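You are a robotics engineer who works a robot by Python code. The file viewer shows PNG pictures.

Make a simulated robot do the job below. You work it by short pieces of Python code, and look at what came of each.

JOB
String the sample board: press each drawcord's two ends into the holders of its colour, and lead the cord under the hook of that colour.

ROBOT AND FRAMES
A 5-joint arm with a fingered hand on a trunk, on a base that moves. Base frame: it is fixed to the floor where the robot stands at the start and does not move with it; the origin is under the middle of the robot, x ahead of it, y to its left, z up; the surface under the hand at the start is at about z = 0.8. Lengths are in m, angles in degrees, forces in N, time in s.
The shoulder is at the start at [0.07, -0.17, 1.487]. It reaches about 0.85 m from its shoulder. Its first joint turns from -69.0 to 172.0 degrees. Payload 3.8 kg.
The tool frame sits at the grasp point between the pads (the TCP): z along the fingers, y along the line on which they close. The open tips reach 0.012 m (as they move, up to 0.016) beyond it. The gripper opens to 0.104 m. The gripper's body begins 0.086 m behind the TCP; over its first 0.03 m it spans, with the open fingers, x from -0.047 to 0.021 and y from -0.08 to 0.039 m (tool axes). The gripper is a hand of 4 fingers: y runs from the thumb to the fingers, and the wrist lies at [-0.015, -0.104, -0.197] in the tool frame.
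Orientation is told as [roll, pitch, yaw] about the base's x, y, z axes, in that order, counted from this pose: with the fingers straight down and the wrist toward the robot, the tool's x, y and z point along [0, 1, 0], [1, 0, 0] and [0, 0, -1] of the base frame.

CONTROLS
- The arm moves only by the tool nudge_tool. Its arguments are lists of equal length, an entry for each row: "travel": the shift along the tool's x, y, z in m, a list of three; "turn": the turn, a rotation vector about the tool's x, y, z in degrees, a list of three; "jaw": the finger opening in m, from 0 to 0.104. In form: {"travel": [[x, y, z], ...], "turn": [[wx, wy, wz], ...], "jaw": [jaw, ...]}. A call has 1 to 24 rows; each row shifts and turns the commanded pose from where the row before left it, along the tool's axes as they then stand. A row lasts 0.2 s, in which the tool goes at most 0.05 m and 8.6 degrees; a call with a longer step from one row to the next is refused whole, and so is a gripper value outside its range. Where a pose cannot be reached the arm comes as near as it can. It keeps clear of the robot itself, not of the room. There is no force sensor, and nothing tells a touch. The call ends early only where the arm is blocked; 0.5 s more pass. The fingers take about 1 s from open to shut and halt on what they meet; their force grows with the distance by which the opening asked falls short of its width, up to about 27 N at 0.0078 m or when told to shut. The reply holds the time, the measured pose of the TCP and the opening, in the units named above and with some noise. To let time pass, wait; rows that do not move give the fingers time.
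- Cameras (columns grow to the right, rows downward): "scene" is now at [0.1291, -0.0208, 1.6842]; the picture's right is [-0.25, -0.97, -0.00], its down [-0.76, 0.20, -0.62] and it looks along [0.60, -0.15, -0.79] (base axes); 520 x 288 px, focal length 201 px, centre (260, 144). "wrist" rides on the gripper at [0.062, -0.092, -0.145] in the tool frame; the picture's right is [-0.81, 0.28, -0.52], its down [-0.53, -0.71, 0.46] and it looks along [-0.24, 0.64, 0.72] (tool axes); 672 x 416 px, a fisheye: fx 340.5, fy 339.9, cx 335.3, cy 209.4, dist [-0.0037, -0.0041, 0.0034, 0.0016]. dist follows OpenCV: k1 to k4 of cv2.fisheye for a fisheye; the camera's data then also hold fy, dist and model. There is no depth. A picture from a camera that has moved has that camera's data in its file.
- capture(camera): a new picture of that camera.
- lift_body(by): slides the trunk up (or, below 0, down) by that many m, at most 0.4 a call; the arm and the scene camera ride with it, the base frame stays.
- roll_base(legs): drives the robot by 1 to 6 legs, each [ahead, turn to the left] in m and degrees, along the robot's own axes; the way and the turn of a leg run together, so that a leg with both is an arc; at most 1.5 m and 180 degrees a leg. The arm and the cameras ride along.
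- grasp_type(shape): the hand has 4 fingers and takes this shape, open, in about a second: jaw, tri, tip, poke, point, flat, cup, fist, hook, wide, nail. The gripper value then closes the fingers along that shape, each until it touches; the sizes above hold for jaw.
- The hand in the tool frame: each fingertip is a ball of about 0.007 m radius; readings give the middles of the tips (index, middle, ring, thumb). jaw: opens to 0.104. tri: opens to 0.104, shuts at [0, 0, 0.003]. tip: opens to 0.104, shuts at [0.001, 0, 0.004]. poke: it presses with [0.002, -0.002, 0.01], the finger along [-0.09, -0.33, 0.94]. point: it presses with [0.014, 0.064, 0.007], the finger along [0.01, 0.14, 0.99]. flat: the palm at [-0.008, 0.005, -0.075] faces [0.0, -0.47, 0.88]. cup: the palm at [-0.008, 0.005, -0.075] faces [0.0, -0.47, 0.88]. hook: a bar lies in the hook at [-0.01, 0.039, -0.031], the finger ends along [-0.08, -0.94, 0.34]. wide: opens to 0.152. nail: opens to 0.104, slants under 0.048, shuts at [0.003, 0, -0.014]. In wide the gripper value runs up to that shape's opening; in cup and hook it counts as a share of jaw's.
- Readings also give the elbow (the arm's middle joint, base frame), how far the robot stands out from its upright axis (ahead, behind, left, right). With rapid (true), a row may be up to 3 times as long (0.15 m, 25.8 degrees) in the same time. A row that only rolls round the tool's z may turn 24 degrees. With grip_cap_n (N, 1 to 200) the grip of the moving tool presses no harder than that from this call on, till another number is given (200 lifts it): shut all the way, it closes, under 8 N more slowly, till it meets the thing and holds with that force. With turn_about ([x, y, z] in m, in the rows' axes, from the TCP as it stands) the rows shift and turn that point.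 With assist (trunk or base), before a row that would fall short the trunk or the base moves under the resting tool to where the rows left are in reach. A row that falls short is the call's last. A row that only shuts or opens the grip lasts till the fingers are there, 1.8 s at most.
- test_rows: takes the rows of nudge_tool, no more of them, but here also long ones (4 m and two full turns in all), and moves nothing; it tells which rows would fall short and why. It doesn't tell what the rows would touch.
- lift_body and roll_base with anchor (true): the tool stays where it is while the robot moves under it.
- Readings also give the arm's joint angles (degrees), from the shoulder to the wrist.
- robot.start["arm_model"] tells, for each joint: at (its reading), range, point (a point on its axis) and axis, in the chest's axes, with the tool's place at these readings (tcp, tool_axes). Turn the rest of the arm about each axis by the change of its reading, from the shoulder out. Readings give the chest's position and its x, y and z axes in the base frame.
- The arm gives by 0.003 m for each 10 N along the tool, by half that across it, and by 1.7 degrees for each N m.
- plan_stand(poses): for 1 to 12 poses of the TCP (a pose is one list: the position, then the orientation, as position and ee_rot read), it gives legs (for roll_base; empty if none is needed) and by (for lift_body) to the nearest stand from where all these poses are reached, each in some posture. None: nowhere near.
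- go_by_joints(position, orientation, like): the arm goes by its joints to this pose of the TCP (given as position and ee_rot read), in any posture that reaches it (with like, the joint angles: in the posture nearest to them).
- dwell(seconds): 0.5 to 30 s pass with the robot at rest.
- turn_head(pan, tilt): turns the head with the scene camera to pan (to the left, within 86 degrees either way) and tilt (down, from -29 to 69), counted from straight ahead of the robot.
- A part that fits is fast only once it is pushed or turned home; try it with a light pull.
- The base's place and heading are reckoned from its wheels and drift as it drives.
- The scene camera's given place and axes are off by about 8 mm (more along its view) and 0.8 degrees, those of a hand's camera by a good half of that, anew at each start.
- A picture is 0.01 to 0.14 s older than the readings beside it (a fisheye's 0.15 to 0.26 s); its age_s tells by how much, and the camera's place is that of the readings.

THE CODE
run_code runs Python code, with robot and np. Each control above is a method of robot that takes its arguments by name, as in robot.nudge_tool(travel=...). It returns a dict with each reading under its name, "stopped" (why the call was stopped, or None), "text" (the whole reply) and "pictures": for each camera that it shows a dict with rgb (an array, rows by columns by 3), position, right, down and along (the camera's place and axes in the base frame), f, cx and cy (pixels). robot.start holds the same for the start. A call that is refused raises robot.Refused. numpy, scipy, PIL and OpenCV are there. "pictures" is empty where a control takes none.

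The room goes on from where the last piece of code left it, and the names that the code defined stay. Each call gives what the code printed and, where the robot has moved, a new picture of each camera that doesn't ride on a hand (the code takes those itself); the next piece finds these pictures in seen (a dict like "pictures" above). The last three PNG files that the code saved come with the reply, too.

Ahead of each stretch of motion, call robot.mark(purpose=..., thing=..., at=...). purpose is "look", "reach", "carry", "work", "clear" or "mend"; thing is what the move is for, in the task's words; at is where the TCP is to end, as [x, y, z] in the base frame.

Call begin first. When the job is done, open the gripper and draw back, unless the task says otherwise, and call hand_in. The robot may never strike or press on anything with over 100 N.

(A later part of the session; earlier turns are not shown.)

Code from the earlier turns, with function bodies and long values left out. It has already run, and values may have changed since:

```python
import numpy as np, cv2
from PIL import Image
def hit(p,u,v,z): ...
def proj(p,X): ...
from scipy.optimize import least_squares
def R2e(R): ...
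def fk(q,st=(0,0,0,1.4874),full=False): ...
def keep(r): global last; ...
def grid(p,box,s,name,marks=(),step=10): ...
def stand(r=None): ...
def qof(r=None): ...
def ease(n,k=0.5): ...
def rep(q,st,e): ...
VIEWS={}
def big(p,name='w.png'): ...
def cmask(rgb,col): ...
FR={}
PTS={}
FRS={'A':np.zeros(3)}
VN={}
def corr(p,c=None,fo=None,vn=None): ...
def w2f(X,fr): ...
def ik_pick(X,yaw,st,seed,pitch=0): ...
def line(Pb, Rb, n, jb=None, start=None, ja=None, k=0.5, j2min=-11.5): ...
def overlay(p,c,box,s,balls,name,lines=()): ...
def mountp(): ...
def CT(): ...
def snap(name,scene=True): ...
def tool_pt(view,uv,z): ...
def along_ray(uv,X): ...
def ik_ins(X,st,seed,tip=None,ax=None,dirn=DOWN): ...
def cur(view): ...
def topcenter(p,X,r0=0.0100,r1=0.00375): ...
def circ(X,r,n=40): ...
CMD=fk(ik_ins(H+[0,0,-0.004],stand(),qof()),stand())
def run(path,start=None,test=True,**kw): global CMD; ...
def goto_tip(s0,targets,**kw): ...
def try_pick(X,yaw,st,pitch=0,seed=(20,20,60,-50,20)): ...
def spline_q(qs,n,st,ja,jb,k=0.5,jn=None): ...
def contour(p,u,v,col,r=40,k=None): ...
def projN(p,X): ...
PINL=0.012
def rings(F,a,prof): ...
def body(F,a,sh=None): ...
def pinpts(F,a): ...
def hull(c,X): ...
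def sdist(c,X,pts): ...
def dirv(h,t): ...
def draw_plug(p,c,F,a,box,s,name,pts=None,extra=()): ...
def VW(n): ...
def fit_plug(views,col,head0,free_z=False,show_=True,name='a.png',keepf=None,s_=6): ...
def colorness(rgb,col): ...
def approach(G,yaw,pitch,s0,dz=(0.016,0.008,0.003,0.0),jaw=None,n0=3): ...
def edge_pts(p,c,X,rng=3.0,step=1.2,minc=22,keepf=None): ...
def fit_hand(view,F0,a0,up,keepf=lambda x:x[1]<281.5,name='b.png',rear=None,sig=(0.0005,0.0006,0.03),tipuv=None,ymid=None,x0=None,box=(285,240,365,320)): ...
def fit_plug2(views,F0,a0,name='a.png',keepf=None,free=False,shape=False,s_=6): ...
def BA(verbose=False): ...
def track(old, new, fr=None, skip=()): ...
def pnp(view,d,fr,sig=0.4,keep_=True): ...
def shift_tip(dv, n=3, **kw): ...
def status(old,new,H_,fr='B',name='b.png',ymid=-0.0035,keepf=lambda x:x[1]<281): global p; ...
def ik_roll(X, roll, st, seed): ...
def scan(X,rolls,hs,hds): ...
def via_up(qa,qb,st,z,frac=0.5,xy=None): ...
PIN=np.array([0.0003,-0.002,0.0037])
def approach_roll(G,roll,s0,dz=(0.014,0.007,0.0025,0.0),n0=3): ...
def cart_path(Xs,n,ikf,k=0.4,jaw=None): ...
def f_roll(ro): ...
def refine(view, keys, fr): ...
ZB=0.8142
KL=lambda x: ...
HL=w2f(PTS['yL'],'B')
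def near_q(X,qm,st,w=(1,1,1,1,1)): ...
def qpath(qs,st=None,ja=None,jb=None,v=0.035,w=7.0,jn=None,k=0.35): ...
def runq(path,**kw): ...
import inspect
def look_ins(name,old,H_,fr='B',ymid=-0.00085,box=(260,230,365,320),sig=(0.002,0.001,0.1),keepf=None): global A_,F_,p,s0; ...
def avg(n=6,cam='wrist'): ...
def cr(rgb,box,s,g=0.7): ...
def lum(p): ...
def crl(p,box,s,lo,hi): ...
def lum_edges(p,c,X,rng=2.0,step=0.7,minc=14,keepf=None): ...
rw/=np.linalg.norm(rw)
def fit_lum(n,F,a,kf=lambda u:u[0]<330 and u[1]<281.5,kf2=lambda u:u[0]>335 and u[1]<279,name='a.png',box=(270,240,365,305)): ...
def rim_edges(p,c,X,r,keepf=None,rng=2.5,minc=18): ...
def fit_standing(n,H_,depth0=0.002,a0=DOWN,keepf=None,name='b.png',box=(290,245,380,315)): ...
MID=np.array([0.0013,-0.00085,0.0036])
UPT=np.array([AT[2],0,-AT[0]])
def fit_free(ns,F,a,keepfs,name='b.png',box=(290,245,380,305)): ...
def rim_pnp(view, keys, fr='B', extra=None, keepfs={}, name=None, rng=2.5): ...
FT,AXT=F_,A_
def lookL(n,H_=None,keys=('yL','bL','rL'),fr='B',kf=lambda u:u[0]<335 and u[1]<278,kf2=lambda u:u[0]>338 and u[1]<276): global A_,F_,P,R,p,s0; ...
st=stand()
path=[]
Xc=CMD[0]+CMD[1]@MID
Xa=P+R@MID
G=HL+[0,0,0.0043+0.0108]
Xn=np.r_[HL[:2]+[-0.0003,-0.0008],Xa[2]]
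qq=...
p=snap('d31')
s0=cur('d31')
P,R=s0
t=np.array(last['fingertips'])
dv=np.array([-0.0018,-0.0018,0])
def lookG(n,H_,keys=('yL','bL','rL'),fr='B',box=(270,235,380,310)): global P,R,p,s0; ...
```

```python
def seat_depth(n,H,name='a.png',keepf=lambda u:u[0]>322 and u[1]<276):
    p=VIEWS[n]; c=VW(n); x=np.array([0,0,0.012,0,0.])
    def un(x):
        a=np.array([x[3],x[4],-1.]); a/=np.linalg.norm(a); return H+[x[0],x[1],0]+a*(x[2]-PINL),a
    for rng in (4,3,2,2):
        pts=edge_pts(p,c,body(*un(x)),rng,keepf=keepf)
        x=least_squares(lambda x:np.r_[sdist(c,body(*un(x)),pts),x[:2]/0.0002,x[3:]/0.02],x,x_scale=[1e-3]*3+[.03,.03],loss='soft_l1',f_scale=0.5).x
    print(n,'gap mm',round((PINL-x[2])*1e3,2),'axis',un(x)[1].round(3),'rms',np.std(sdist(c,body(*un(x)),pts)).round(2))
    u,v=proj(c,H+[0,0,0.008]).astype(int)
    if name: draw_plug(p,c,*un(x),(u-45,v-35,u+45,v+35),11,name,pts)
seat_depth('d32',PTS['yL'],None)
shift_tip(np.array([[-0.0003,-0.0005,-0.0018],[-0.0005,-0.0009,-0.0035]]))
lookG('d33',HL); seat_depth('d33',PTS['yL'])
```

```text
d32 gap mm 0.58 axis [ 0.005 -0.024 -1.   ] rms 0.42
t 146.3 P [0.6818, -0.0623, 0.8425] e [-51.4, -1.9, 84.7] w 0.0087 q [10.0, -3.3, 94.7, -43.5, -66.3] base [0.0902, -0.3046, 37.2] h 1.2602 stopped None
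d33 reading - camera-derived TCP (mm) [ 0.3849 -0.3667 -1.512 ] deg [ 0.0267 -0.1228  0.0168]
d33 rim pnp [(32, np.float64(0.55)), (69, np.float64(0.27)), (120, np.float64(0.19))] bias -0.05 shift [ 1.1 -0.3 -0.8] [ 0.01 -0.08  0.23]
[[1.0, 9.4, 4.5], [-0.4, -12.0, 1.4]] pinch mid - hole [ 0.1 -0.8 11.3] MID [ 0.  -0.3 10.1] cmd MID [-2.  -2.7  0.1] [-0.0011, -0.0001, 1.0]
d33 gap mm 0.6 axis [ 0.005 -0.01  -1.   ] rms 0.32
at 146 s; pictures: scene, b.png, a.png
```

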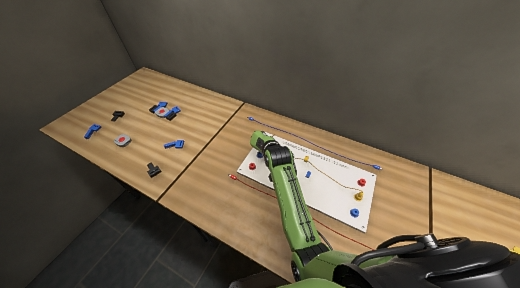

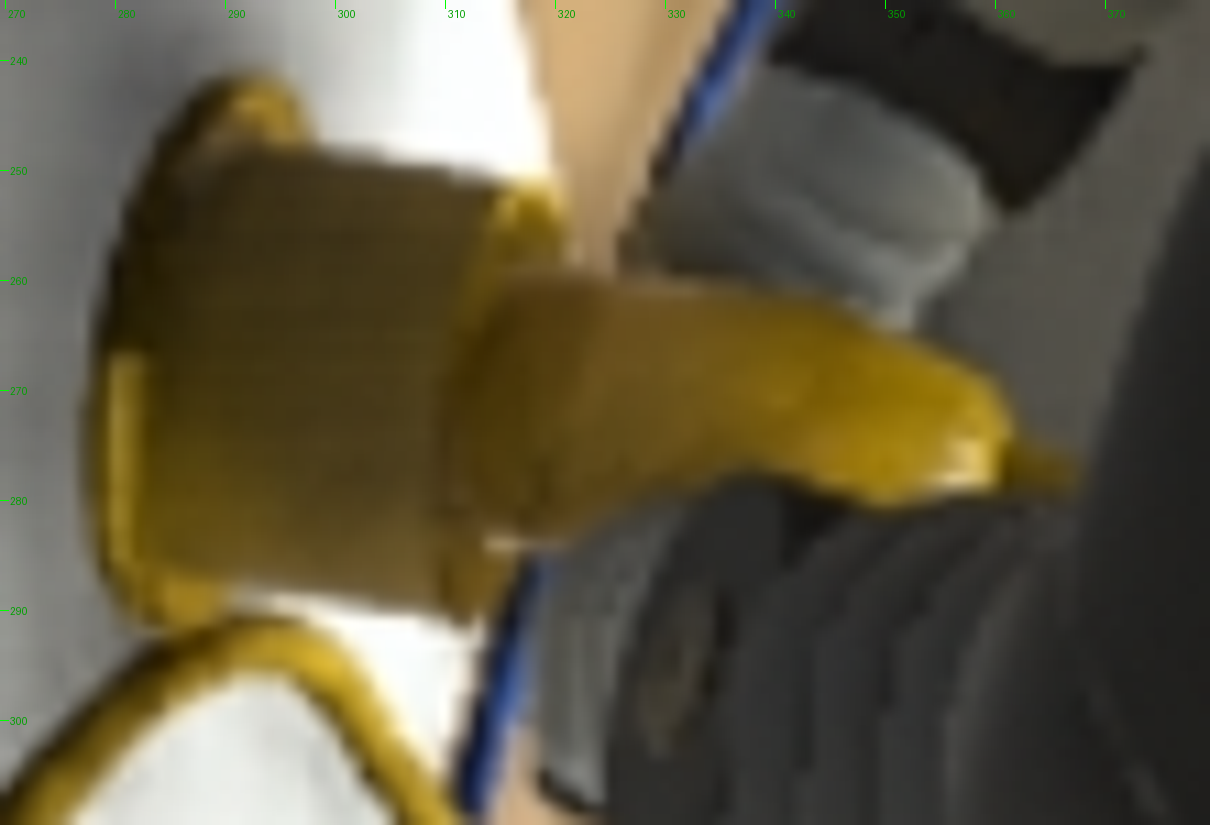

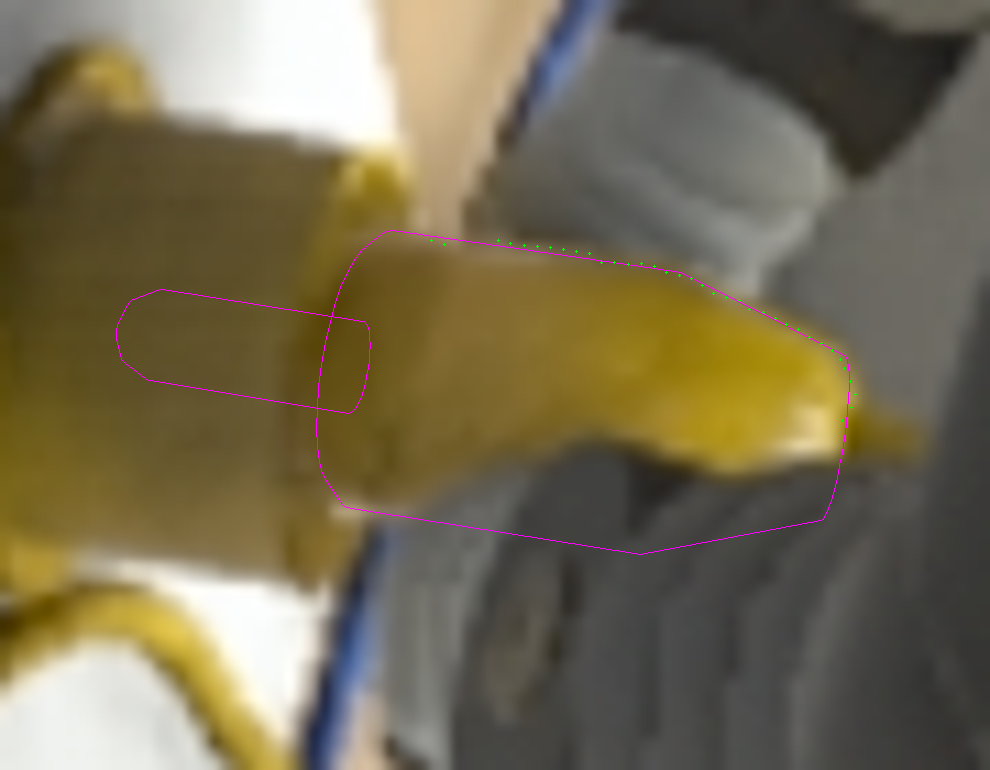

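```python
st=stand(); qq=qof(); path=[]; Xc=CMD[0]+CMD[1]@MID
Xn=HL+[0,-0.0003,0.011]
for X in [Xc*0.6+Xn*0.4,Xc*0.2+Xn*0.8,Xn+[0,0,0.001],Xn+[0,0,0.003]]:
    qq=ik_ins(X,st,qq,tip=MID,ax=AXT); path.append((*fk(qq,st),0.0))
run(path,start=CMD,test=False,grip_cap_n=12)
lookG('d34',HL); seat_depth('d34',PTS['yL'])
```

```text
t 148.3 P [0.6823, -0.0623, 0.8477] e [-50.3, -1.2, 84.8] w 0.0089 q [10.6, -3.3, 95.7, -46.2, -66.3] base [0.0901, -0.3046, 37.2] h 1.2593 stopped None
d34 reading - camera-derived TCP (mm) [-1.291  -0.8283 -0.1145] deg [0.1091 0.1205 0.0217]
d34 rim pnp [(44, np.float64(0.4)), (71, np.float64(0.33)), (121, np.float64(0.19))] bias -0.07 shift [-0.1 -0.2 -0.3] [-0.   -0.03  0.13]
[[1.0, 9.4, 4.5], [3.1, -14.3, 3.2]] pinch mid - hole [ 0.6 -1.6 13.4] MID [ 1.1 -0.1 14.2] cmd MID [-0.  -0.3 14. ] [0.0006, 0.0001, 1.0]
d34 gap mm 0.64 axis [-0.004  0.047 -0.999] rms 0.24
at 148 s; pictures: scene, b.png, a.png
```

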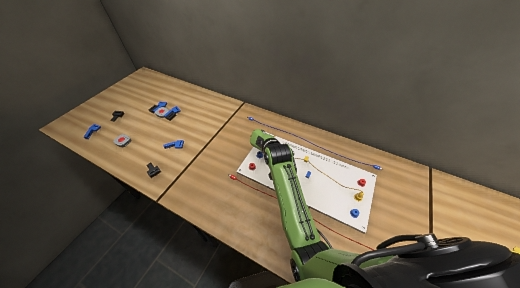

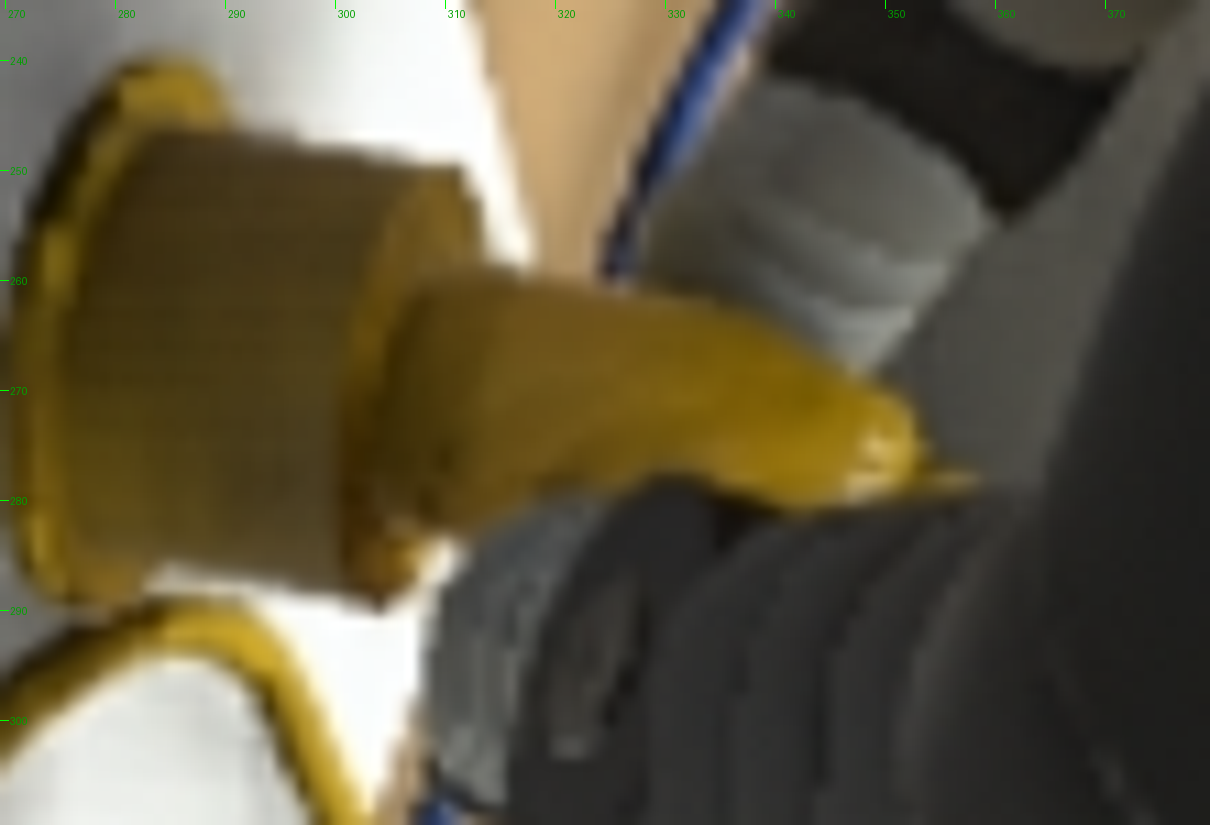

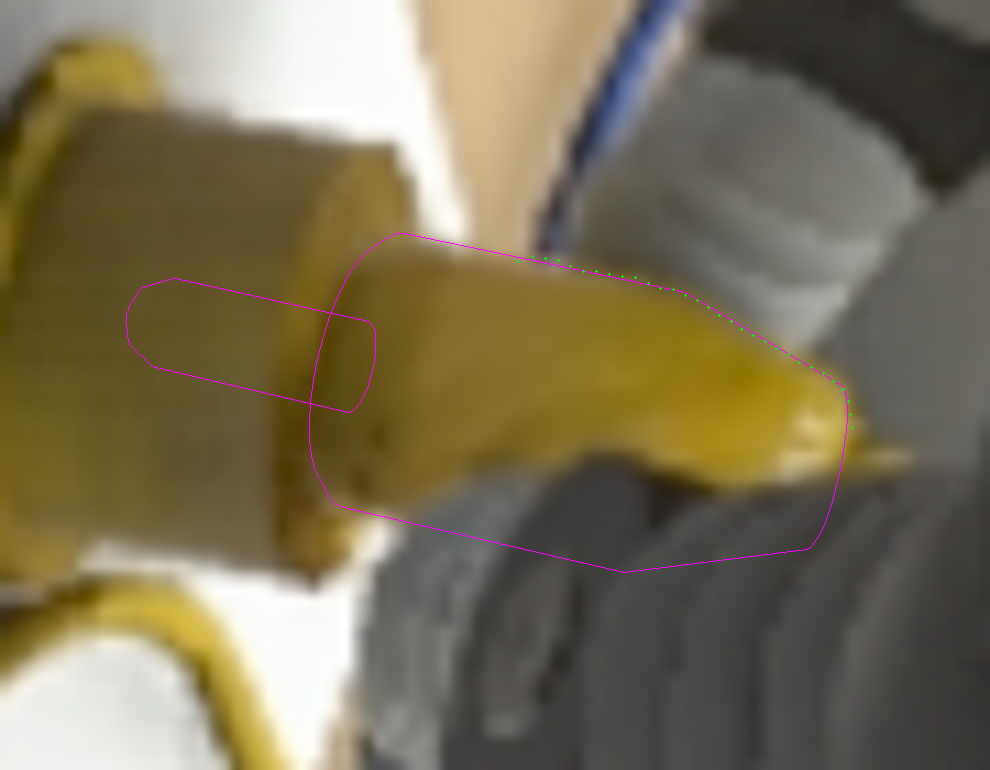

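```python
st=stand()
for X in [(0.64,-0.228,0.822),(0.675,-0.231,0.822)]:
  for ro in (-50,-40,-30,-20,-10,0):
    q,c_=ik_roll(np.array(X),ro,st,qof()); print(X,ro,rep(q,st,c_))
grid(VIEWS['d34s'],(225,105,385,215),7,'b.png')
```

```text
(0.64, -0.228, 0.822) -50 q[-12  14 115 -45 -47] e[-50   0  77] elbow[ 0.27 -0.48  0.93] wrist z 0.96 
(0.64, -0.228, 0.822) -40 q[ -7  14 115 -57 -37] e[-40   0  69] elbow[ 0.28 -0.47  0.93] wrist z 0.99 
(0.64, -0.228, 0.822) -30 q[ -2  14 114 -67 -25] e[-30   0  58] elbow[ 0.31 -0.45  0.93] wrist z 1.00 
(0.64, -0.228, 0.822) -20 q[  1  14 113 -75  -9] e[-20   0  44] elbow[ 0.32 -0.44  0.93] wrist z 1.02 
(0.64, -0.228, 0.822) -10 q[  3  15 111 -79   9] e[-10   0  29] elbow[ 0.34 -0.44  0.93] wrist z 1.02 
(0.64, -0.228, 0.822) 0 q[  3  17 111 -81  29] e[ 0  0 13] elbow[ 0.34 -0.45  0.94] wrist z 1.02 
(0.675, -0.231, 0.822) -50 q[ -7  16 110 -45 -44] e[-50   0  75] elbow[ 0.29 -0.48  0.93] wrist z 0.96 
(0.675, -0.231, 0.822) -40 q[ -2  16 110 -57 -34] e[-40   0  66] elbow[ 0.31 -0.46  0.93] wrist z 0.99 
(0.675, -0.231, 0.822) -30 q[  2  16 108 -67 -22] e[-30   0  54] elbow[ 0.33 -0.44  0.93] wrist z 1.00 
(0.675, -0.231, 0.822) -20 q[  6  16 106 -74  -6] e[-20   0  41] elbow[ 0.35 -0.43  0.94] wrist z 1.02 
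(0.675, -0.231, 0.822) -10 q[  8  17 105 -79  12] e[-10   0  25] elbow[ 0.36 -0.43  0.94] wrist z 1.02 
(0.675, -0.231, 0.822) 0 q[  8  18 105 -80  31] e[0 0 9] elbow[ 0.37 -0.44  0.94] wrist z 1.02
at 148 s; pictures: b.png
```

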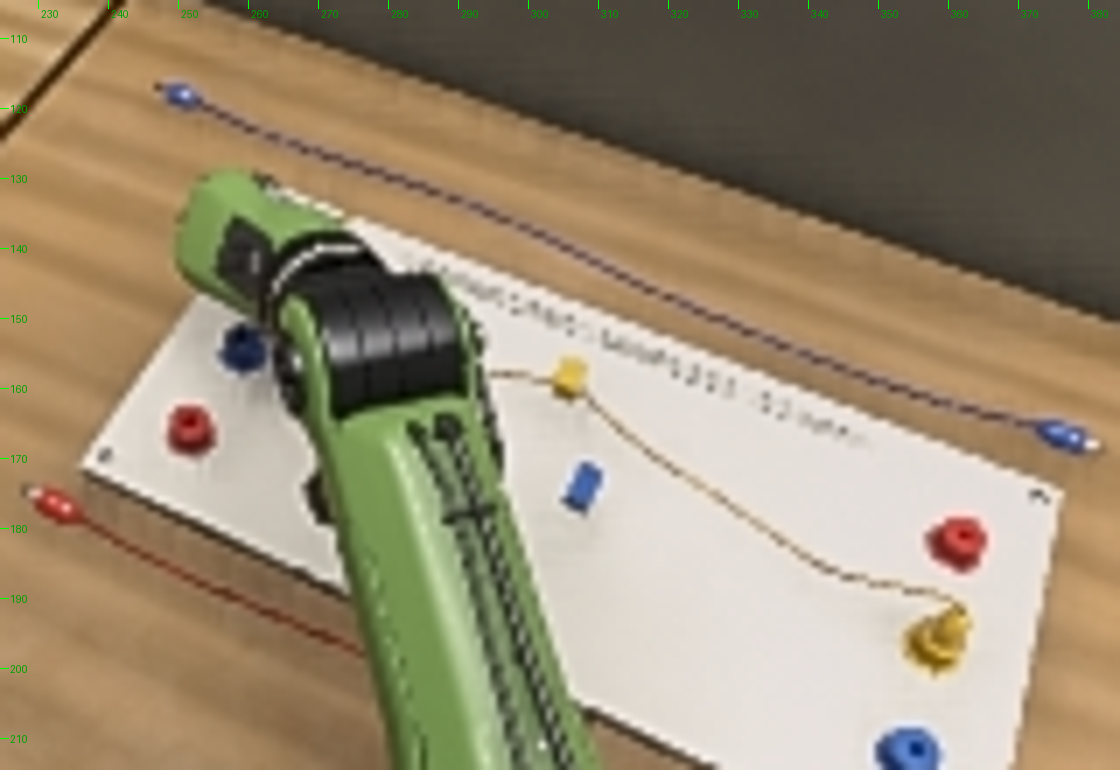

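```python
robot.mark(purpose='clear',thing='yellow drawcord, left end',at=[0.645,-0.065,0.878])
st=stand(); qq=qof(); path=[]; Xc=CMD[0]+CMD[1]@MID
qq=ik_ins(Xc-[0,0,0.002],st,qq,tip=MID,ax=AXT); path+=[(*fk(qq,st),0.028),(*fk(qq,st),0.028)]
run(path,start=CMD,test=False); JAW=0.028
robot.mark(purpose='reach',thing='yellow drawcord at the yellow hook',at=[0.625,-0.222,0.86])
qa=ik_ins(Xc+[-0.028,0.002,0.016],st,qq,tip=MID,ax=AXT)
qb,_=ik_roll(np.array([0.615,-0.13,0.885]),-46,st,qa)
qc,_=ik_roll(np.array([0.632,-0.224,0.858]),-42,st,qb)
path=qpath([qq,qa,qb,qc],ja=0.028,jb=0.036,v=0.03)
for x in path: print(x[0].round(3),R2e(x[1]).round(0))
run(path,start=CMD); JAW=0.036
p=snap('e1'); big(p)
```

```text
t 149.9 P [0.6821, -0.0633, 0.8458] e [-50.6, -1.1, 84.8] w 0.0254 q [10.5, -3.4, 95.4, -45.6, -66.4] base [0.0901, -0.3046, 37.2] h 1.2594 stopped None
[ 0.664 -0.057  0.856] [-51.  -1.  86.]
[ 0.644 -0.067  0.87 ] [-50.  -1.  87.]
[ 0.628 -0.091  0.881] [-48.  -0.  85.]
[ 0.615 -0.12   0.887] [-47.  -0.  83.]
[ 0.608 -0.151  0.886] [-45.   0.  80.]
[ 0.611 -0.181  0.879] [-43.   0.  76.]
[ 0.62  -0.204  0.869] [-42.   0.  73.]
[ 0.63  -0.222  0.861] [-42.  -0.  70.]
t 152.1 P [0.6293, -0.2215, 0.8604] e [-41.7, -0.6, 70.2] w 0.0322 q [-7.2, 13.2, 122.0, -62.0, -39.3] base [0.0902, -0.3046, 37.2] h 1.2605 stopped None
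e1 reading - camera-derived TCP (mm) [-1.7391 -2.5881 -0.2226] deg [ 0.1025  0.0374 -0.0902]
at 152 s; pictures: scene, w.png
```

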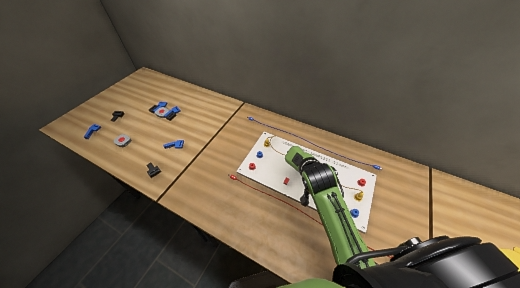

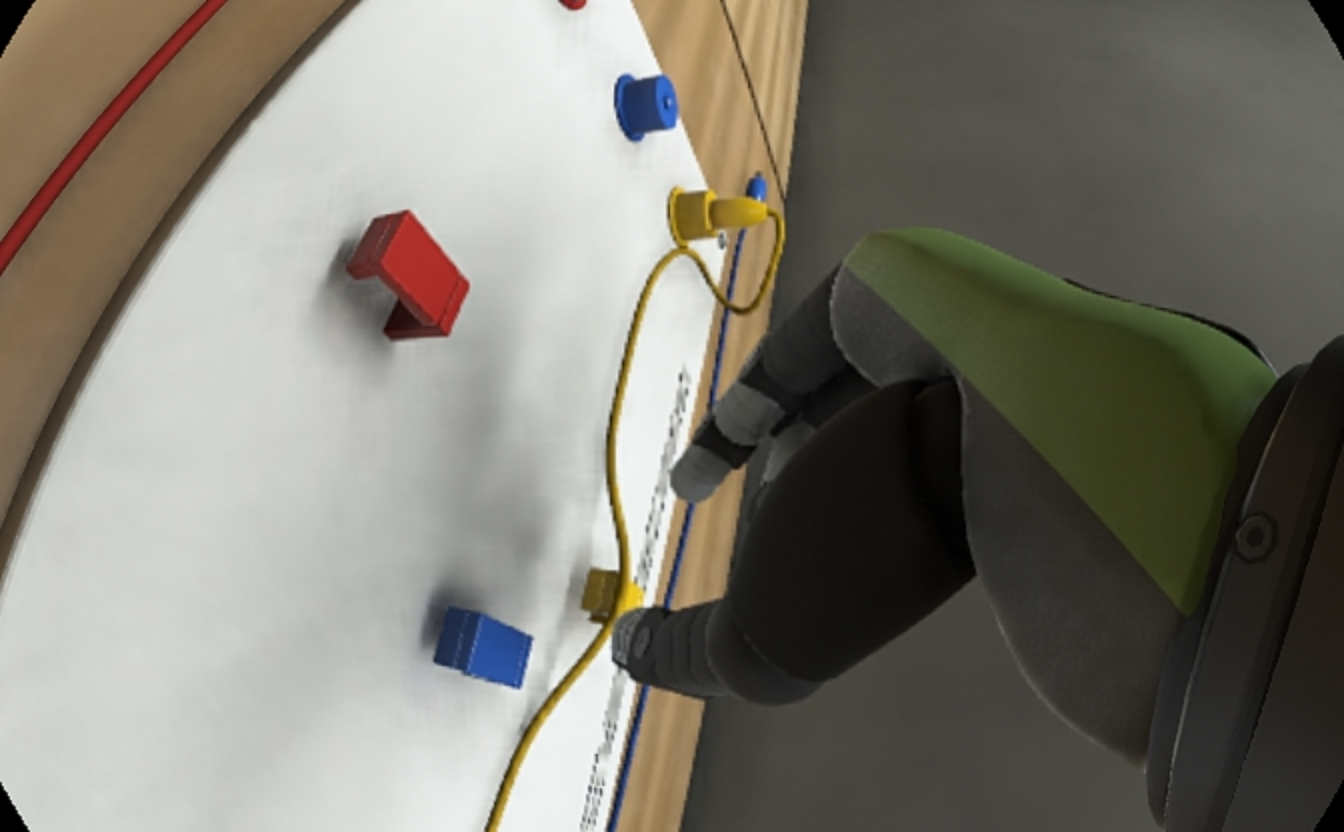

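```python
p=VIEWS['e1']
Image.fromarray(np.hstack([cr(p['rgb'],(270,250,345,345),9,0.8),cr(p['rgb'],(165,90,240,185),9,0.8)])).save('a.png')
grid(VIEWS['e1s'],(225,105,385,225),7,'b.png')
```

```text
at 152 s; pictures: a.png, b.png
```

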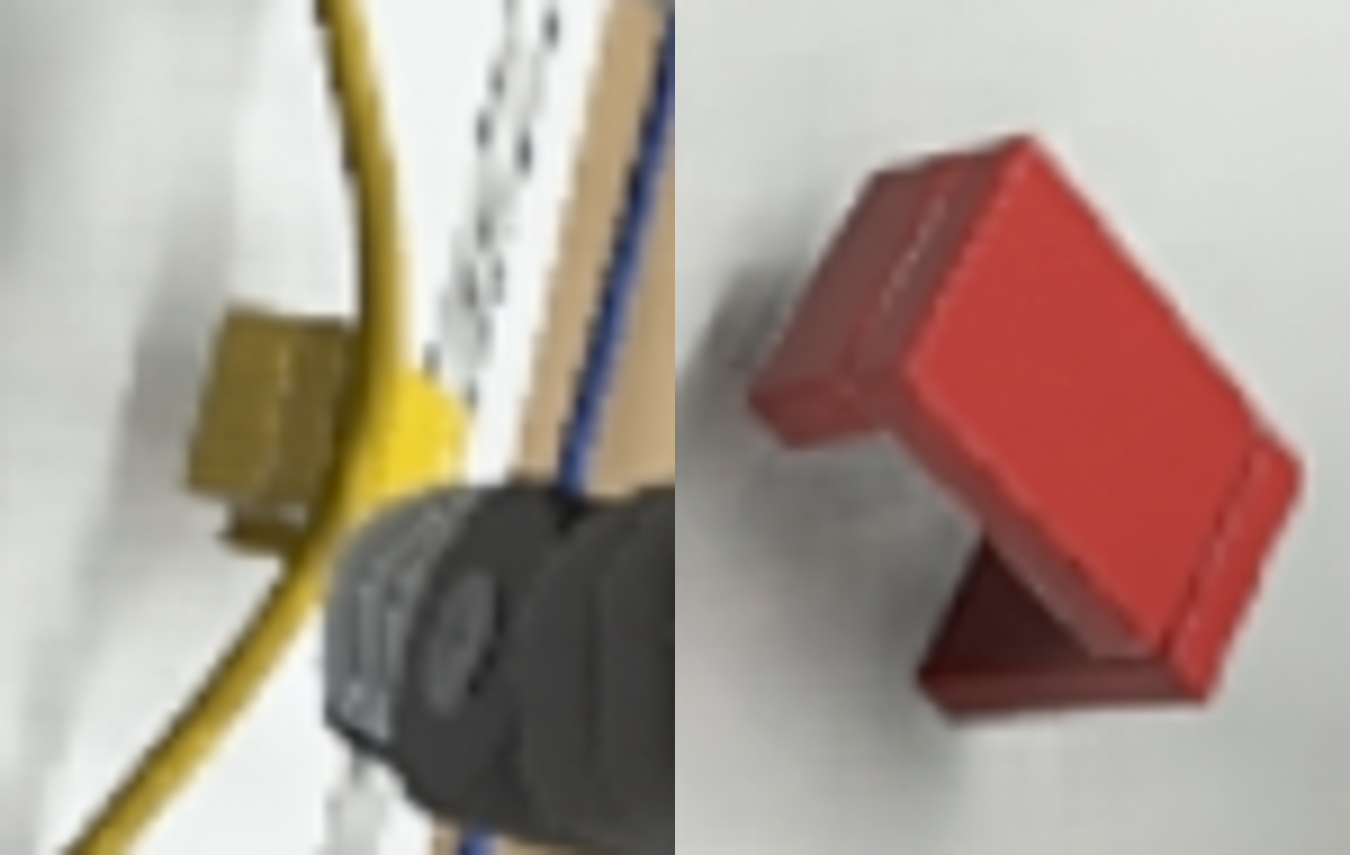

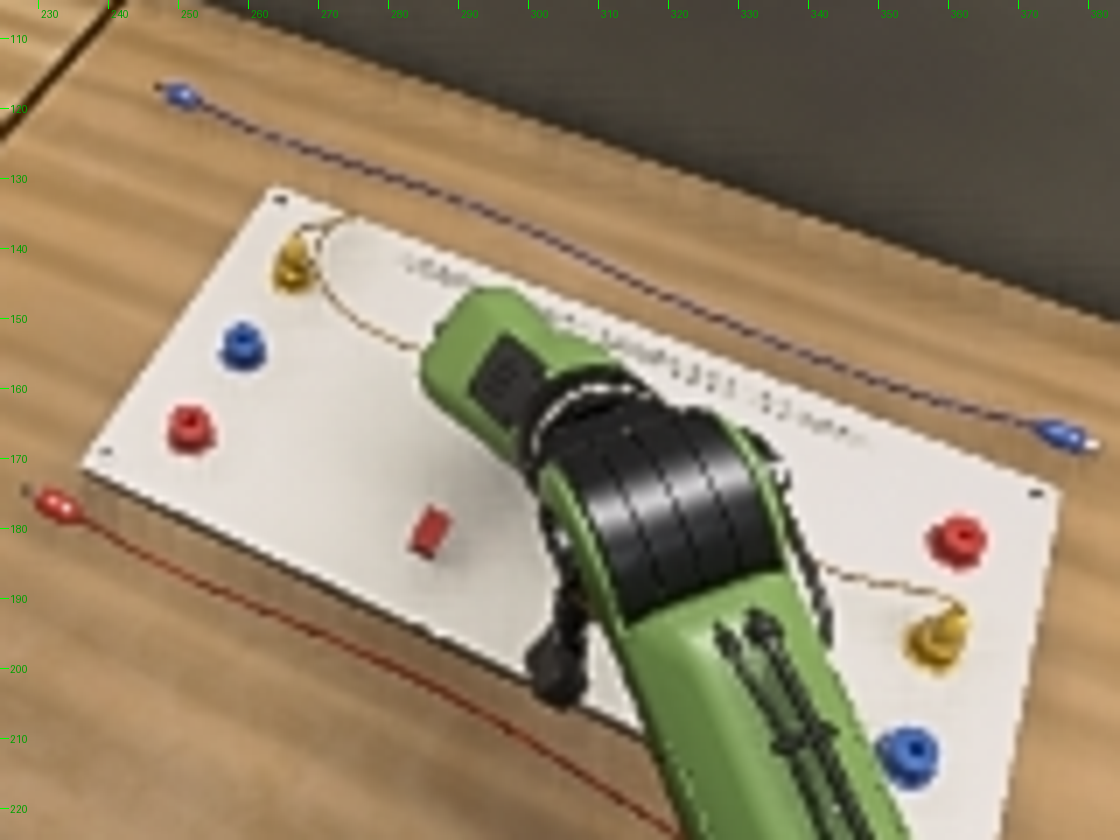

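```python
p=VIEWS['e1']; VN['e1']=np.zeros(6); FR['e1']='B'
c0=VW('e1'); print({k:proj(c0,PTS[k]).round(1) for k in ['bL','hb','hr','hy','s1','yL']})
z=lambda x,y:(165+(x-675)/9-0.5,90+y/9-0.5); zy=lambda x,y:(270+x/9-0.5,250+y/9-0.5)
# hook frame: u along the roof (away from the robot), w to the left, origin roof centre
obsH=[('hr',(-1,1,'top'),z(1030,133)),('hr',(-1,-1,'top'),z(905,370)),('hr',(1,-1,'top'),z(1207,702)),('hr',(1,1,'top'),z(1305,468)),
 ('hr',(-1,1,'lip'),z(875,175)),('hr',(-1,-1,'lip'),z(746,402)),('hr',(-2,-1,'lip'),z(790,450)),('hr',(2,-1,'base'),z(915,680)),('hr',(1,-1,'base'),z(955,722)),('hr',(-2,-1,'under'),z(888,430)),
 ('hy',(-1,1,'lip'),zy(230,308)),('hy',(-1,-1,'lip'),zy(186,487)),('hy',(2,-1,'base'),zy(218,540)),('hy',(1,1,'top'),zy(470,412))]
grid(p,(205,290,280,355),11,'a.png')
yawB=np.radians(-4.7); UB=np.array([np.cos(yawB),np.sin(yawB),0]); WB=np.array([-np.sin(yawB),np.cos(yawB),0])
def hp(C,k,h):
    L,W,t,top,lip,und=h; u={-1:-L/2,1:L/2,-2:-L/2+t,2:L/2-t}[k[0]]
    return np.r_[C[:2],ZB]+UB*u+WB*k[1]*W/2+[0,0,{'top':top,'lip':lip,'base':0,'under':und}[k[2]]]
def f(x):
    c=corr(p,None,FRS['B'],x[:6]); h=x[6:12]; Cs={'hr':PTS['hr'][:2]+x[12:14],'hy':PTS['hy'][:2]+x[14:16]}
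    r=[(proj(c,hp(Cs[n],k,h))-uv)/0.4 for n,k,uv in obsH]+[(proj(c,PTS['bL'])-[334.3,51.0])/0.5,(proj(c,PTS['s1'])-[360.3,120])/0.7,x[:3]/0.002,x[3:6]/0.0013,x[12:16]/0.001]
    return np.concatenate(r)
sol=least_squares(f,np.r_[np.zeros(6),0.027,0.013,0.004,0.0165,0.005,0.012,np.zeros(4)],x_scale=1e-3,loss='soft_l1'); print((sol.x*1e3).round(1),sol.fun.round(1))
VN['e1']=sol.x[:6]; HK=sol.x[6:12]
```

```text
{'bL': array([332.4,  51.9]), 'hb': array([248.2, 327.5]), 'hr': array([210.7, 139.9]), 'hy': array([311.4, 301.6]), 's1': array([360.1, 121.3]), 'yL': array([354.8, 108.1])}
[ 0.1 -0.2 -0.5 -0.3 -1.1 -1.1 23.2 13.2  3.2 16.3  6.6 12.8 -0.2  0.4  0.2 -0.1] [ 0.4  0.6 -0.8  0.7  0.  -0.4  0.3  0.7  0.1 -0.9  0.1 -0.2  0.4 -0.6 -0.3  0.3 -0.5 -0.7  0.1  0.4 -0.6 -0.3 -0.4 -0.1  1.   0.2  0.3  0.2 -0.6
 -0.3  1.3  0.6  0.1 -0.1 -0.3 -0.2 -0.8 -0.9 -0.2  0.4  0.2 -0.1]
at 152 s; pictures: a.png
```

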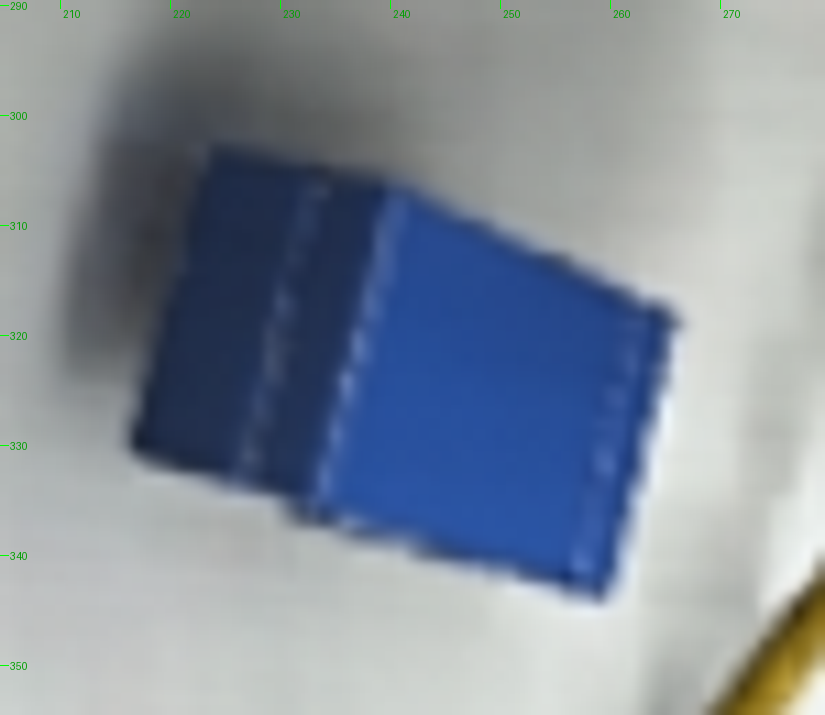

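```python
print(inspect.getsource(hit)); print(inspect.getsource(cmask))
c=VW('e1'); HY=np.r_[PTS['hy'][:2]+sol.x[14:16],ZB]
def hk(X,C): d=np.array(X)-C; return np.array([d@UB,d@WB,d[2]])*1e3
for uv,zz in [((308.2,251),0.824),((311.5,270),0.829),((312,284),0.832),((309.5,298),0.8323),((304,313),0.831),((293,328),0.826),((280,343),0.822),((262,372),0.816),((306.5,225),0.818),((309,200),0.816)]:
    print(uv,[hk(hit(c,*uv,z_),HY).round(0) for z_ in (zz,zz-0.003)])
t=np.array(last['fingertips']); print(t[[0,3]]); s0=cur('e1'); print([hk(w2f(HY,'B')*0+s0[0]+s0[1]@x,HY).round(0) for x in t[[0,3]]])
```

```text
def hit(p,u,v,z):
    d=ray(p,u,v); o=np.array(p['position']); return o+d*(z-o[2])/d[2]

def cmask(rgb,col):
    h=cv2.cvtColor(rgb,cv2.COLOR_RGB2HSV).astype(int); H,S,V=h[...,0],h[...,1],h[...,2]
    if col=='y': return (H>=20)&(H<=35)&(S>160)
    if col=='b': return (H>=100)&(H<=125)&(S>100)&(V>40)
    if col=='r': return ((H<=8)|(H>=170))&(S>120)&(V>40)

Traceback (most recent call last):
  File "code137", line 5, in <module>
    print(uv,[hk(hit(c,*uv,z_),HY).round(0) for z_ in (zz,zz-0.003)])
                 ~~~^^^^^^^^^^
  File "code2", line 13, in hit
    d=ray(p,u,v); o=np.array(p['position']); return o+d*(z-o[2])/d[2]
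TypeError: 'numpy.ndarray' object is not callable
at 152 s; pictures: none, as the robot has not moved
```

```python
import linecache, ast
defs={}
for i in range(1,140):
    src=''.join(linecache.getlines('code%d'%i))
    if not src: continue
    try: tr=ast.parse(src)
    except: continue
    for n in tr.body:
        if isinstance(n,ast.FunctionDef): defs[n.name]=(i,ast.get_source_segment(src,n))
bad=[k for k in defs if not callable(globals().get(k))]
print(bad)
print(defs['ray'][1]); exec(defs['ray'][1])
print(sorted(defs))
c=VW('e1')
for uv,zz in [((308.2,251),0.824),((311.5,270),0.829),((312,284),0.832),((309.5,298),0.8323),((304,313),0.831),((293,328),0.826),((280,343),0.822),((262,372),0.816),((306.5,225),0.818),((309,200),0.816)]:
    print(uv,[hk(hit(c,*uv,z_),HY).round(0) for z_ in (zz,zz-0.003)])
t=np.array(last['fingertips']); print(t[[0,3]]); s0=cur('e1'); print([hk(s0[0]+s0[1]@x,HY).round(0) for x in t[[0,3]]])
```

```text
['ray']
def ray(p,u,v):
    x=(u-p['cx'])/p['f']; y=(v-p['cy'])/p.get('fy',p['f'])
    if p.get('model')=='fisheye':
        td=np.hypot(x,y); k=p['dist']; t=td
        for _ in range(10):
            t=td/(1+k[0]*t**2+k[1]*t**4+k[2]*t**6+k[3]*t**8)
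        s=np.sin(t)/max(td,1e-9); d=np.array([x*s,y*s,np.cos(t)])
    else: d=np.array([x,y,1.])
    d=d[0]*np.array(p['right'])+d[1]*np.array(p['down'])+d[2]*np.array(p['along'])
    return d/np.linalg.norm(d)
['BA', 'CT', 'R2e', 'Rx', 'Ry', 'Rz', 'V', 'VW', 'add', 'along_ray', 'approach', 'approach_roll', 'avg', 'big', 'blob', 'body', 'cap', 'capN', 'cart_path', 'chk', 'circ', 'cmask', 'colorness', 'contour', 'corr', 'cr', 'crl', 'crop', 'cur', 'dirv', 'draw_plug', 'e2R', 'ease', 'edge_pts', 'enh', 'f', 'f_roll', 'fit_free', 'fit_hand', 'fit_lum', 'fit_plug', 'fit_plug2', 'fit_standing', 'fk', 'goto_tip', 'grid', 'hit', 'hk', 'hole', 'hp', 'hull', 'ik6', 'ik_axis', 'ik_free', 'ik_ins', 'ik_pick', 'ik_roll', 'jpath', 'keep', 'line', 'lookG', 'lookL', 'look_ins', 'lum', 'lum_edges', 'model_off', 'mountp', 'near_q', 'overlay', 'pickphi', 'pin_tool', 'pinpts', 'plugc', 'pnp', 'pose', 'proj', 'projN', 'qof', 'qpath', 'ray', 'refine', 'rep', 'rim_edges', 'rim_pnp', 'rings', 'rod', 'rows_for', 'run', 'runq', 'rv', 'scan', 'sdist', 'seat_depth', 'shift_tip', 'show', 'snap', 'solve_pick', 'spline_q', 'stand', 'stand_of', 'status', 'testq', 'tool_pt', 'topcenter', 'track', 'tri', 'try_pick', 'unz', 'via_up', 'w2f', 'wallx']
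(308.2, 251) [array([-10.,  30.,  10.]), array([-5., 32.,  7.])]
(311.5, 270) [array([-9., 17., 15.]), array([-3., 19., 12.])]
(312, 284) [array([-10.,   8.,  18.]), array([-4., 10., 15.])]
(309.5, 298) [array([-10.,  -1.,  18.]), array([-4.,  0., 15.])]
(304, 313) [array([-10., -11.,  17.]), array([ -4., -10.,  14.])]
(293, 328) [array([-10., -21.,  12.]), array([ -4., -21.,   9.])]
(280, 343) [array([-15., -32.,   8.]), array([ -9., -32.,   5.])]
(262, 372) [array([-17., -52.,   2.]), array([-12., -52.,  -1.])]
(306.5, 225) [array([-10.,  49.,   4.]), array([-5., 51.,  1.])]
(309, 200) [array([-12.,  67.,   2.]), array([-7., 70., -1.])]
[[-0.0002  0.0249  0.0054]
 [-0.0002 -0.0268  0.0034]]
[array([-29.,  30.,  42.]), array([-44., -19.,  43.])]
at 152 s; pictures: none, as the robot has not moved
```

```python
def HW(C,u,w,z): return w2f(C,CURF)+UB*u*1e-3+WB*w*1e-3+[0,0,z*1e-3]
CURF='B'
def way(C,pts,rolls,jaws=None,step=0.012):
    # rows through hook-frame way points (mm), smooth, pinch axis level
    st=stand(); q=qof(); P_,R_=s0; Xs=np.array([P_+R_@PIN]+[HW(C,*x) for x in pts]); ro=np.r_[R2e(R_)[0],rolls]
    d=np.r_[0,np.cumsum(np.linalg.norm(np.diff(Xs,axis=0),axis=1)**0.6)]; d/=d[-1]
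    from scipy.interpolate import PchipInterpolator
    sp=PchipInterpolator(d,np.c_[Xs,ro]); L=np.linalg.norm(np.diff(Xs,axis=0),axis=1).sum(); n=max(3,int(np.ceil(L/step))); out=[]
    for s in ease(n,0.4):
        x=sp(s); q,c_=ik_roll(x[:3],x[3],st,q); assert c_<1e-8
        out.append((*fk(q,st),JAW if jaws is None else jaws))
    print(rep(q,st,0),n); return out
robot.mark(purpose='work',thing='yellow drawcord, off the hook\'s roof',at=HW(HY,-30,25,18).round(3).tolist())
path=way(HY,[(-10,24,37),(5,25,25),(2,25,16),(-13,25,14.5),(-30,25,17)],[-38,-34,-33,-33,-33],jaws=0.0,step=0.009)
for x in path: print(hk(x[0]+x[1]@PIN,HY).round(0),R2e(x[1]).round(0))
run(path,start=s0,grip_cap_n=8); JAW=0.0
p=snap('e2'); big(p)
```

```text
q[ -1  10 114 -66 -33] e[-33   0  64] elbow[ 0.3  -0.43  0.93] wrist z 1.01  11
[-31.  11.  42.] [-41.  -0.  70.]
[-23.  17.  41.] [-40.  -0.  69.]
[-14.  22.  39.] [-39.  -0.  67.]
[-5. 24. 35.] [-37.  -0.  65.]
[ 4. 24. 28.] [-35.  -0.  62.]
[ 5. 24. 20.] [-33.  -0.  61.]
[ 1. 24. 16.] [-33.   0.  61.]
[-8. 24. 15.] [-33.   0.  62.]
[-17.  24.  15.] [-33.   0.  63.]
[-24.  24.  16.] [-33.   0.  63.]
[-30.  24.  17.] [-33.  -0.  64.]
t 154.7 P [0.641, -0.2038, 0.8354] e [-33.0, 0.2, 63.5] w 0.0 q [-1.0, 10.6, 114.5, -66.7, -33.0] base [0.0902, -0.3046, 37.2] h 1.2604 stopped None
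e2 reading - camera-derived TCP (mm) [ 0.3032 -1.8957  0.0795] deg [ 0.0483 -0.1002 -0.0542]
at 158 s; pictures: scene, w.png
```

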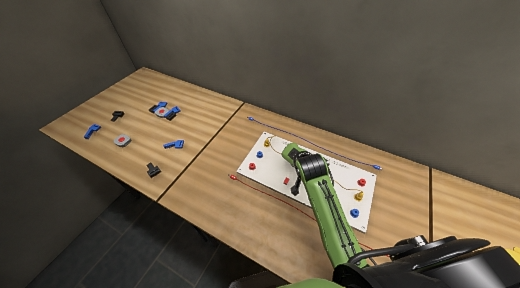

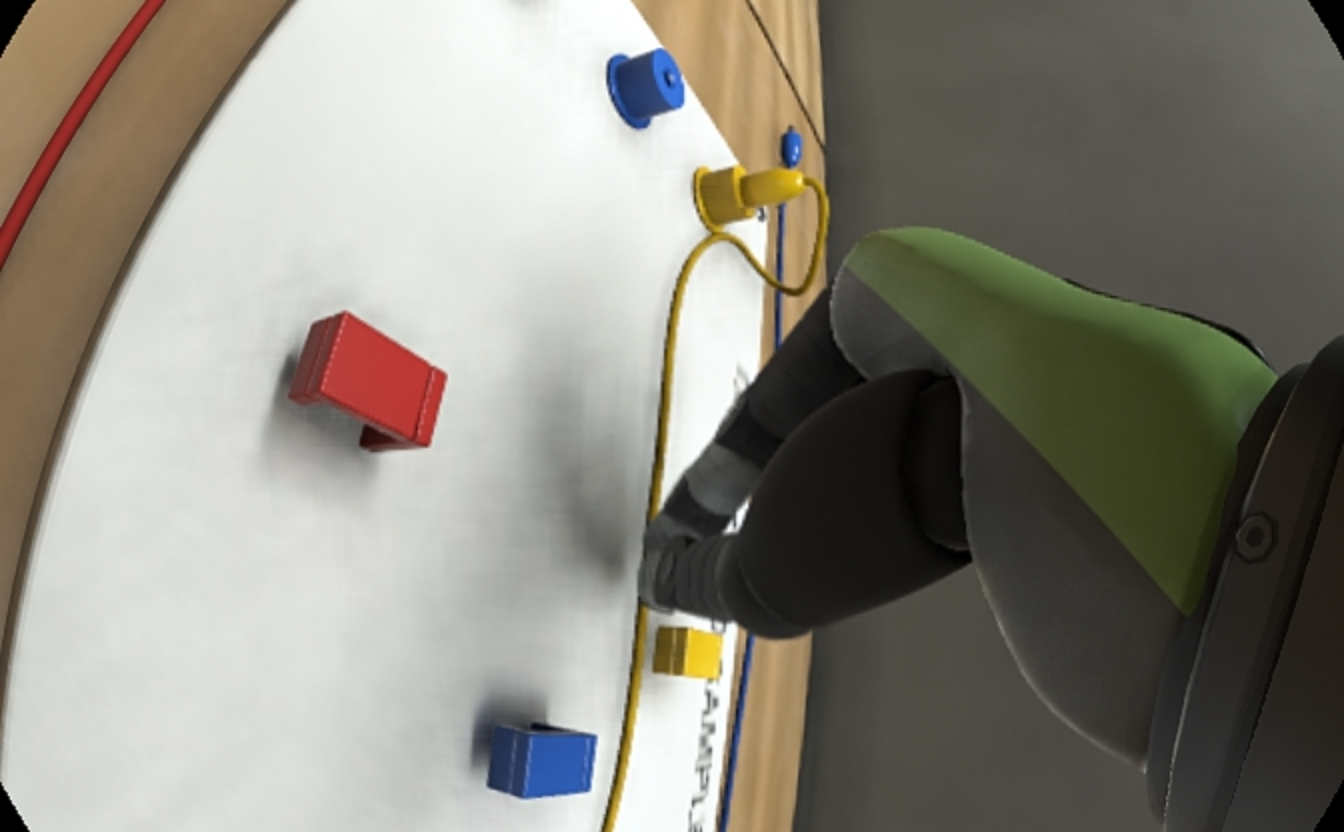

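```python
def hook_lines(C):
    L=[]
    for s in (-1,1):
        L.append(([hp(C,k,HK) for k in [(-1,s,'lip'),(-1,s,'top'),(1,s,'top'),(1,s,'base'),(2,s,'base'),(2,s,'under'),(-2,s,'under'),(-2,s,'lip'),(-1,s,'lip')]],(0,255,0)))
    for k in [(-1,'lip'),(-1,'top'),(1,'top')]: L.append(([hp(C,(k[0],s,k[1]),HK) for s in (-1,1)],(0,255,0)))
    return L
def hook_pnp(view,hooks,fr='B',holders=(),name='a.png',box=None,s=3,rngs=(4,3,2)):
    # refine a view's pose from the hooks' roofs (outline of the top face) and holder rims
    p=VIEWS[view]; x=VN.get(view,np.zeros(6)).copy()
    shapes=[np.array([hp(C,(a,b,'top'),HK) for a in(-1,1) for b in(-1,1)]) for C in hooks]+[np.array(circ(PTS[k],0.011,60)) for k in holders]
    for rg in rngs:
        c=corr(p,None,FRS[fr],x); obs=[(X,edge_pts(p,c,X,rg,minc=18,keepf=lambda u:3<u[0]<668 and 3<u[1]<412)) for X in shapes]; obs=[o for o in obs if len(o[1])>5]
        f=lambda x:np.concatenate([sdist(corr(p,None,FRS[fr],x),X,pts)/1.2 for X,pts in obs]+[x[:3]/0.002,x[3:]/0.0013])
        x=least_squares(f,x,x_scale=1e-3,loss='soft_l1',f_scale=0.5).x
    VN[view]=x; FR[view]=fr; c=VW(view); print(view,'hook pnp',[(len(pts),np.std(sdist(c,X,pts)).round(2)) for X,pts in obs],(x[3:]*1e3).round(1))
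    if name: overlay(p,c,box or (130,130,400,410),s,[],name,sum([hook_lines(C) for C in hooks],[]))
HR=np.r_[PTS['hr'][:2]+sol.x[12:14],ZB]; HB=np.r_[PTS['hb'][:2],ZB]
hook_pnp('e2',[HY,HB,HR],holders=['bL']); c=VW('e2'); s0=cur('e2')
for uv in [(334,180),(331,215),(328,250),(320.5,310),(318.5,330),(316,350),(311,380),(305,410)]: print(uv,hk(hit(c,*uv,ZB+0.00175),HY).round(0))
t=np.array(last['fingertips']); print(t[[0,3]],[hk(s0[0]+s0[1]@x,HY).round(0) for x in t[[0,3]]],hk(s0[0]+s0[1]@PIN,HY))
```

```text
e2 hook pnp [(66, np.float64(0.23)), (105, np.float64(0.4)), (167, np.float64(0.42)), (62, np.float64(0.4))] [ 0.3 -0.9 -1.7]
(334, 180) [-15.  89.   2.]
(331, 215) [-14.  66.   2.]
(328, 250) [-12.  44.   2.]
(320.5, 310) [-13.   8.   2.]
(318.5, 330) [-12.  -4.   2.]
(316, 350) [-12. -16.   2.]
(311, 380) [-14. -33.   2.]
(305, 410) [-16. -51.   2.]
[[ 0.0021  0.0024  0.0047]
 [-0.0011 -0.0088  0.0034]] [array([-28.,  27.,  16.]), array([-31.,  16.,  18.])] [-28.9856  22.8856  17.4682]
at 158 s; pictures: a.png
```

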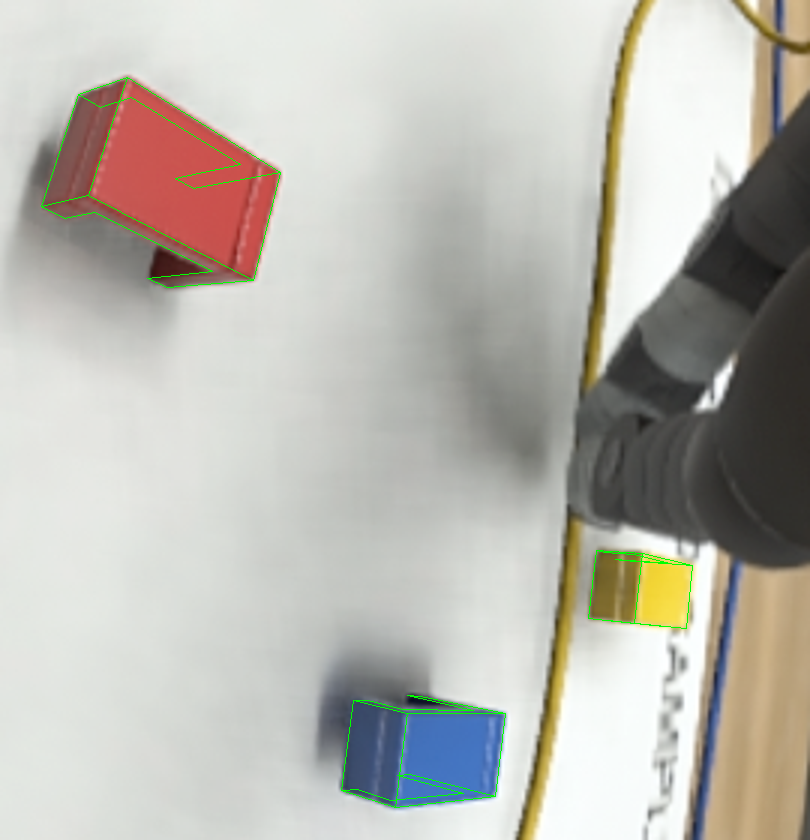

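```python
robot.mark(purpose='work',thing='yellow drawcord under the yellow hook',at=HW(HY,2,24,10).round(3).tolist())
path=way(HY,[(-28,24,10),(-22,24,7.6),(-10,24,7.4),(3,24,7.4)],[-33]*4,step=0.006)
for x in path: print(hk(x[0]+x[1]@PIN,HY).round(1))
run(path,start=s0)
p=snap('e3'); big(p); hook_pnp('e3',[HY,HB,HR],holders=[],box=(230,200,370,400),s=5); s0=cur('e3')
t=np.array(last['fingertips']); print([hk(s0[0]+s0[1]@x,HY).round(1) for x in t[[0,3]]],hk(s0[0]+s0[1]@PIN,HY),last['chest axes'][2])
```

```text
q[  3  12 107 -63 -30] e[-33   0  61] elbow[ 0.33 -0.43  0.93] wrist z 1.00  7
[-28.6  23.2  13. ]
[-27.   23.4   9.4]
[-21.5  23.3   7.6]
[-14.6  23.3   7.4]
[-7.5 23.3  7.4]
[-1.3 23.3  7.4]
[ 3.5 23.3  7.4]
t 160.9 P [0.6729, -0.2048, 0.8259] e [-33.1, 0.2, 61.1] w 0.0 q [2.8, 12.4, 107.6, -64.0, -30.6] base [0.0901, -0.3046, 37.2] h 1.2605 stopped None
e3 reading - camera-derived TCP (mm) [-0.799  -0.1868 -1.1474] deg [ 0.117  -0.0146  0.003 ]
e3 hook pnp [(83, np.float64(0.51)), (54, np.float64(0.6)), (175, np.float64(0.54))] [2.1 2.3 0.3]
[array([ 3.5, 26.2,  5.6]), array([ 3.9, 15.6,  9.1])] [ 3.101  22.931   6.0675] [-0.0002, -0.0002, 1.0]
at 161 s; pictures: scene, w.png, a.png
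```

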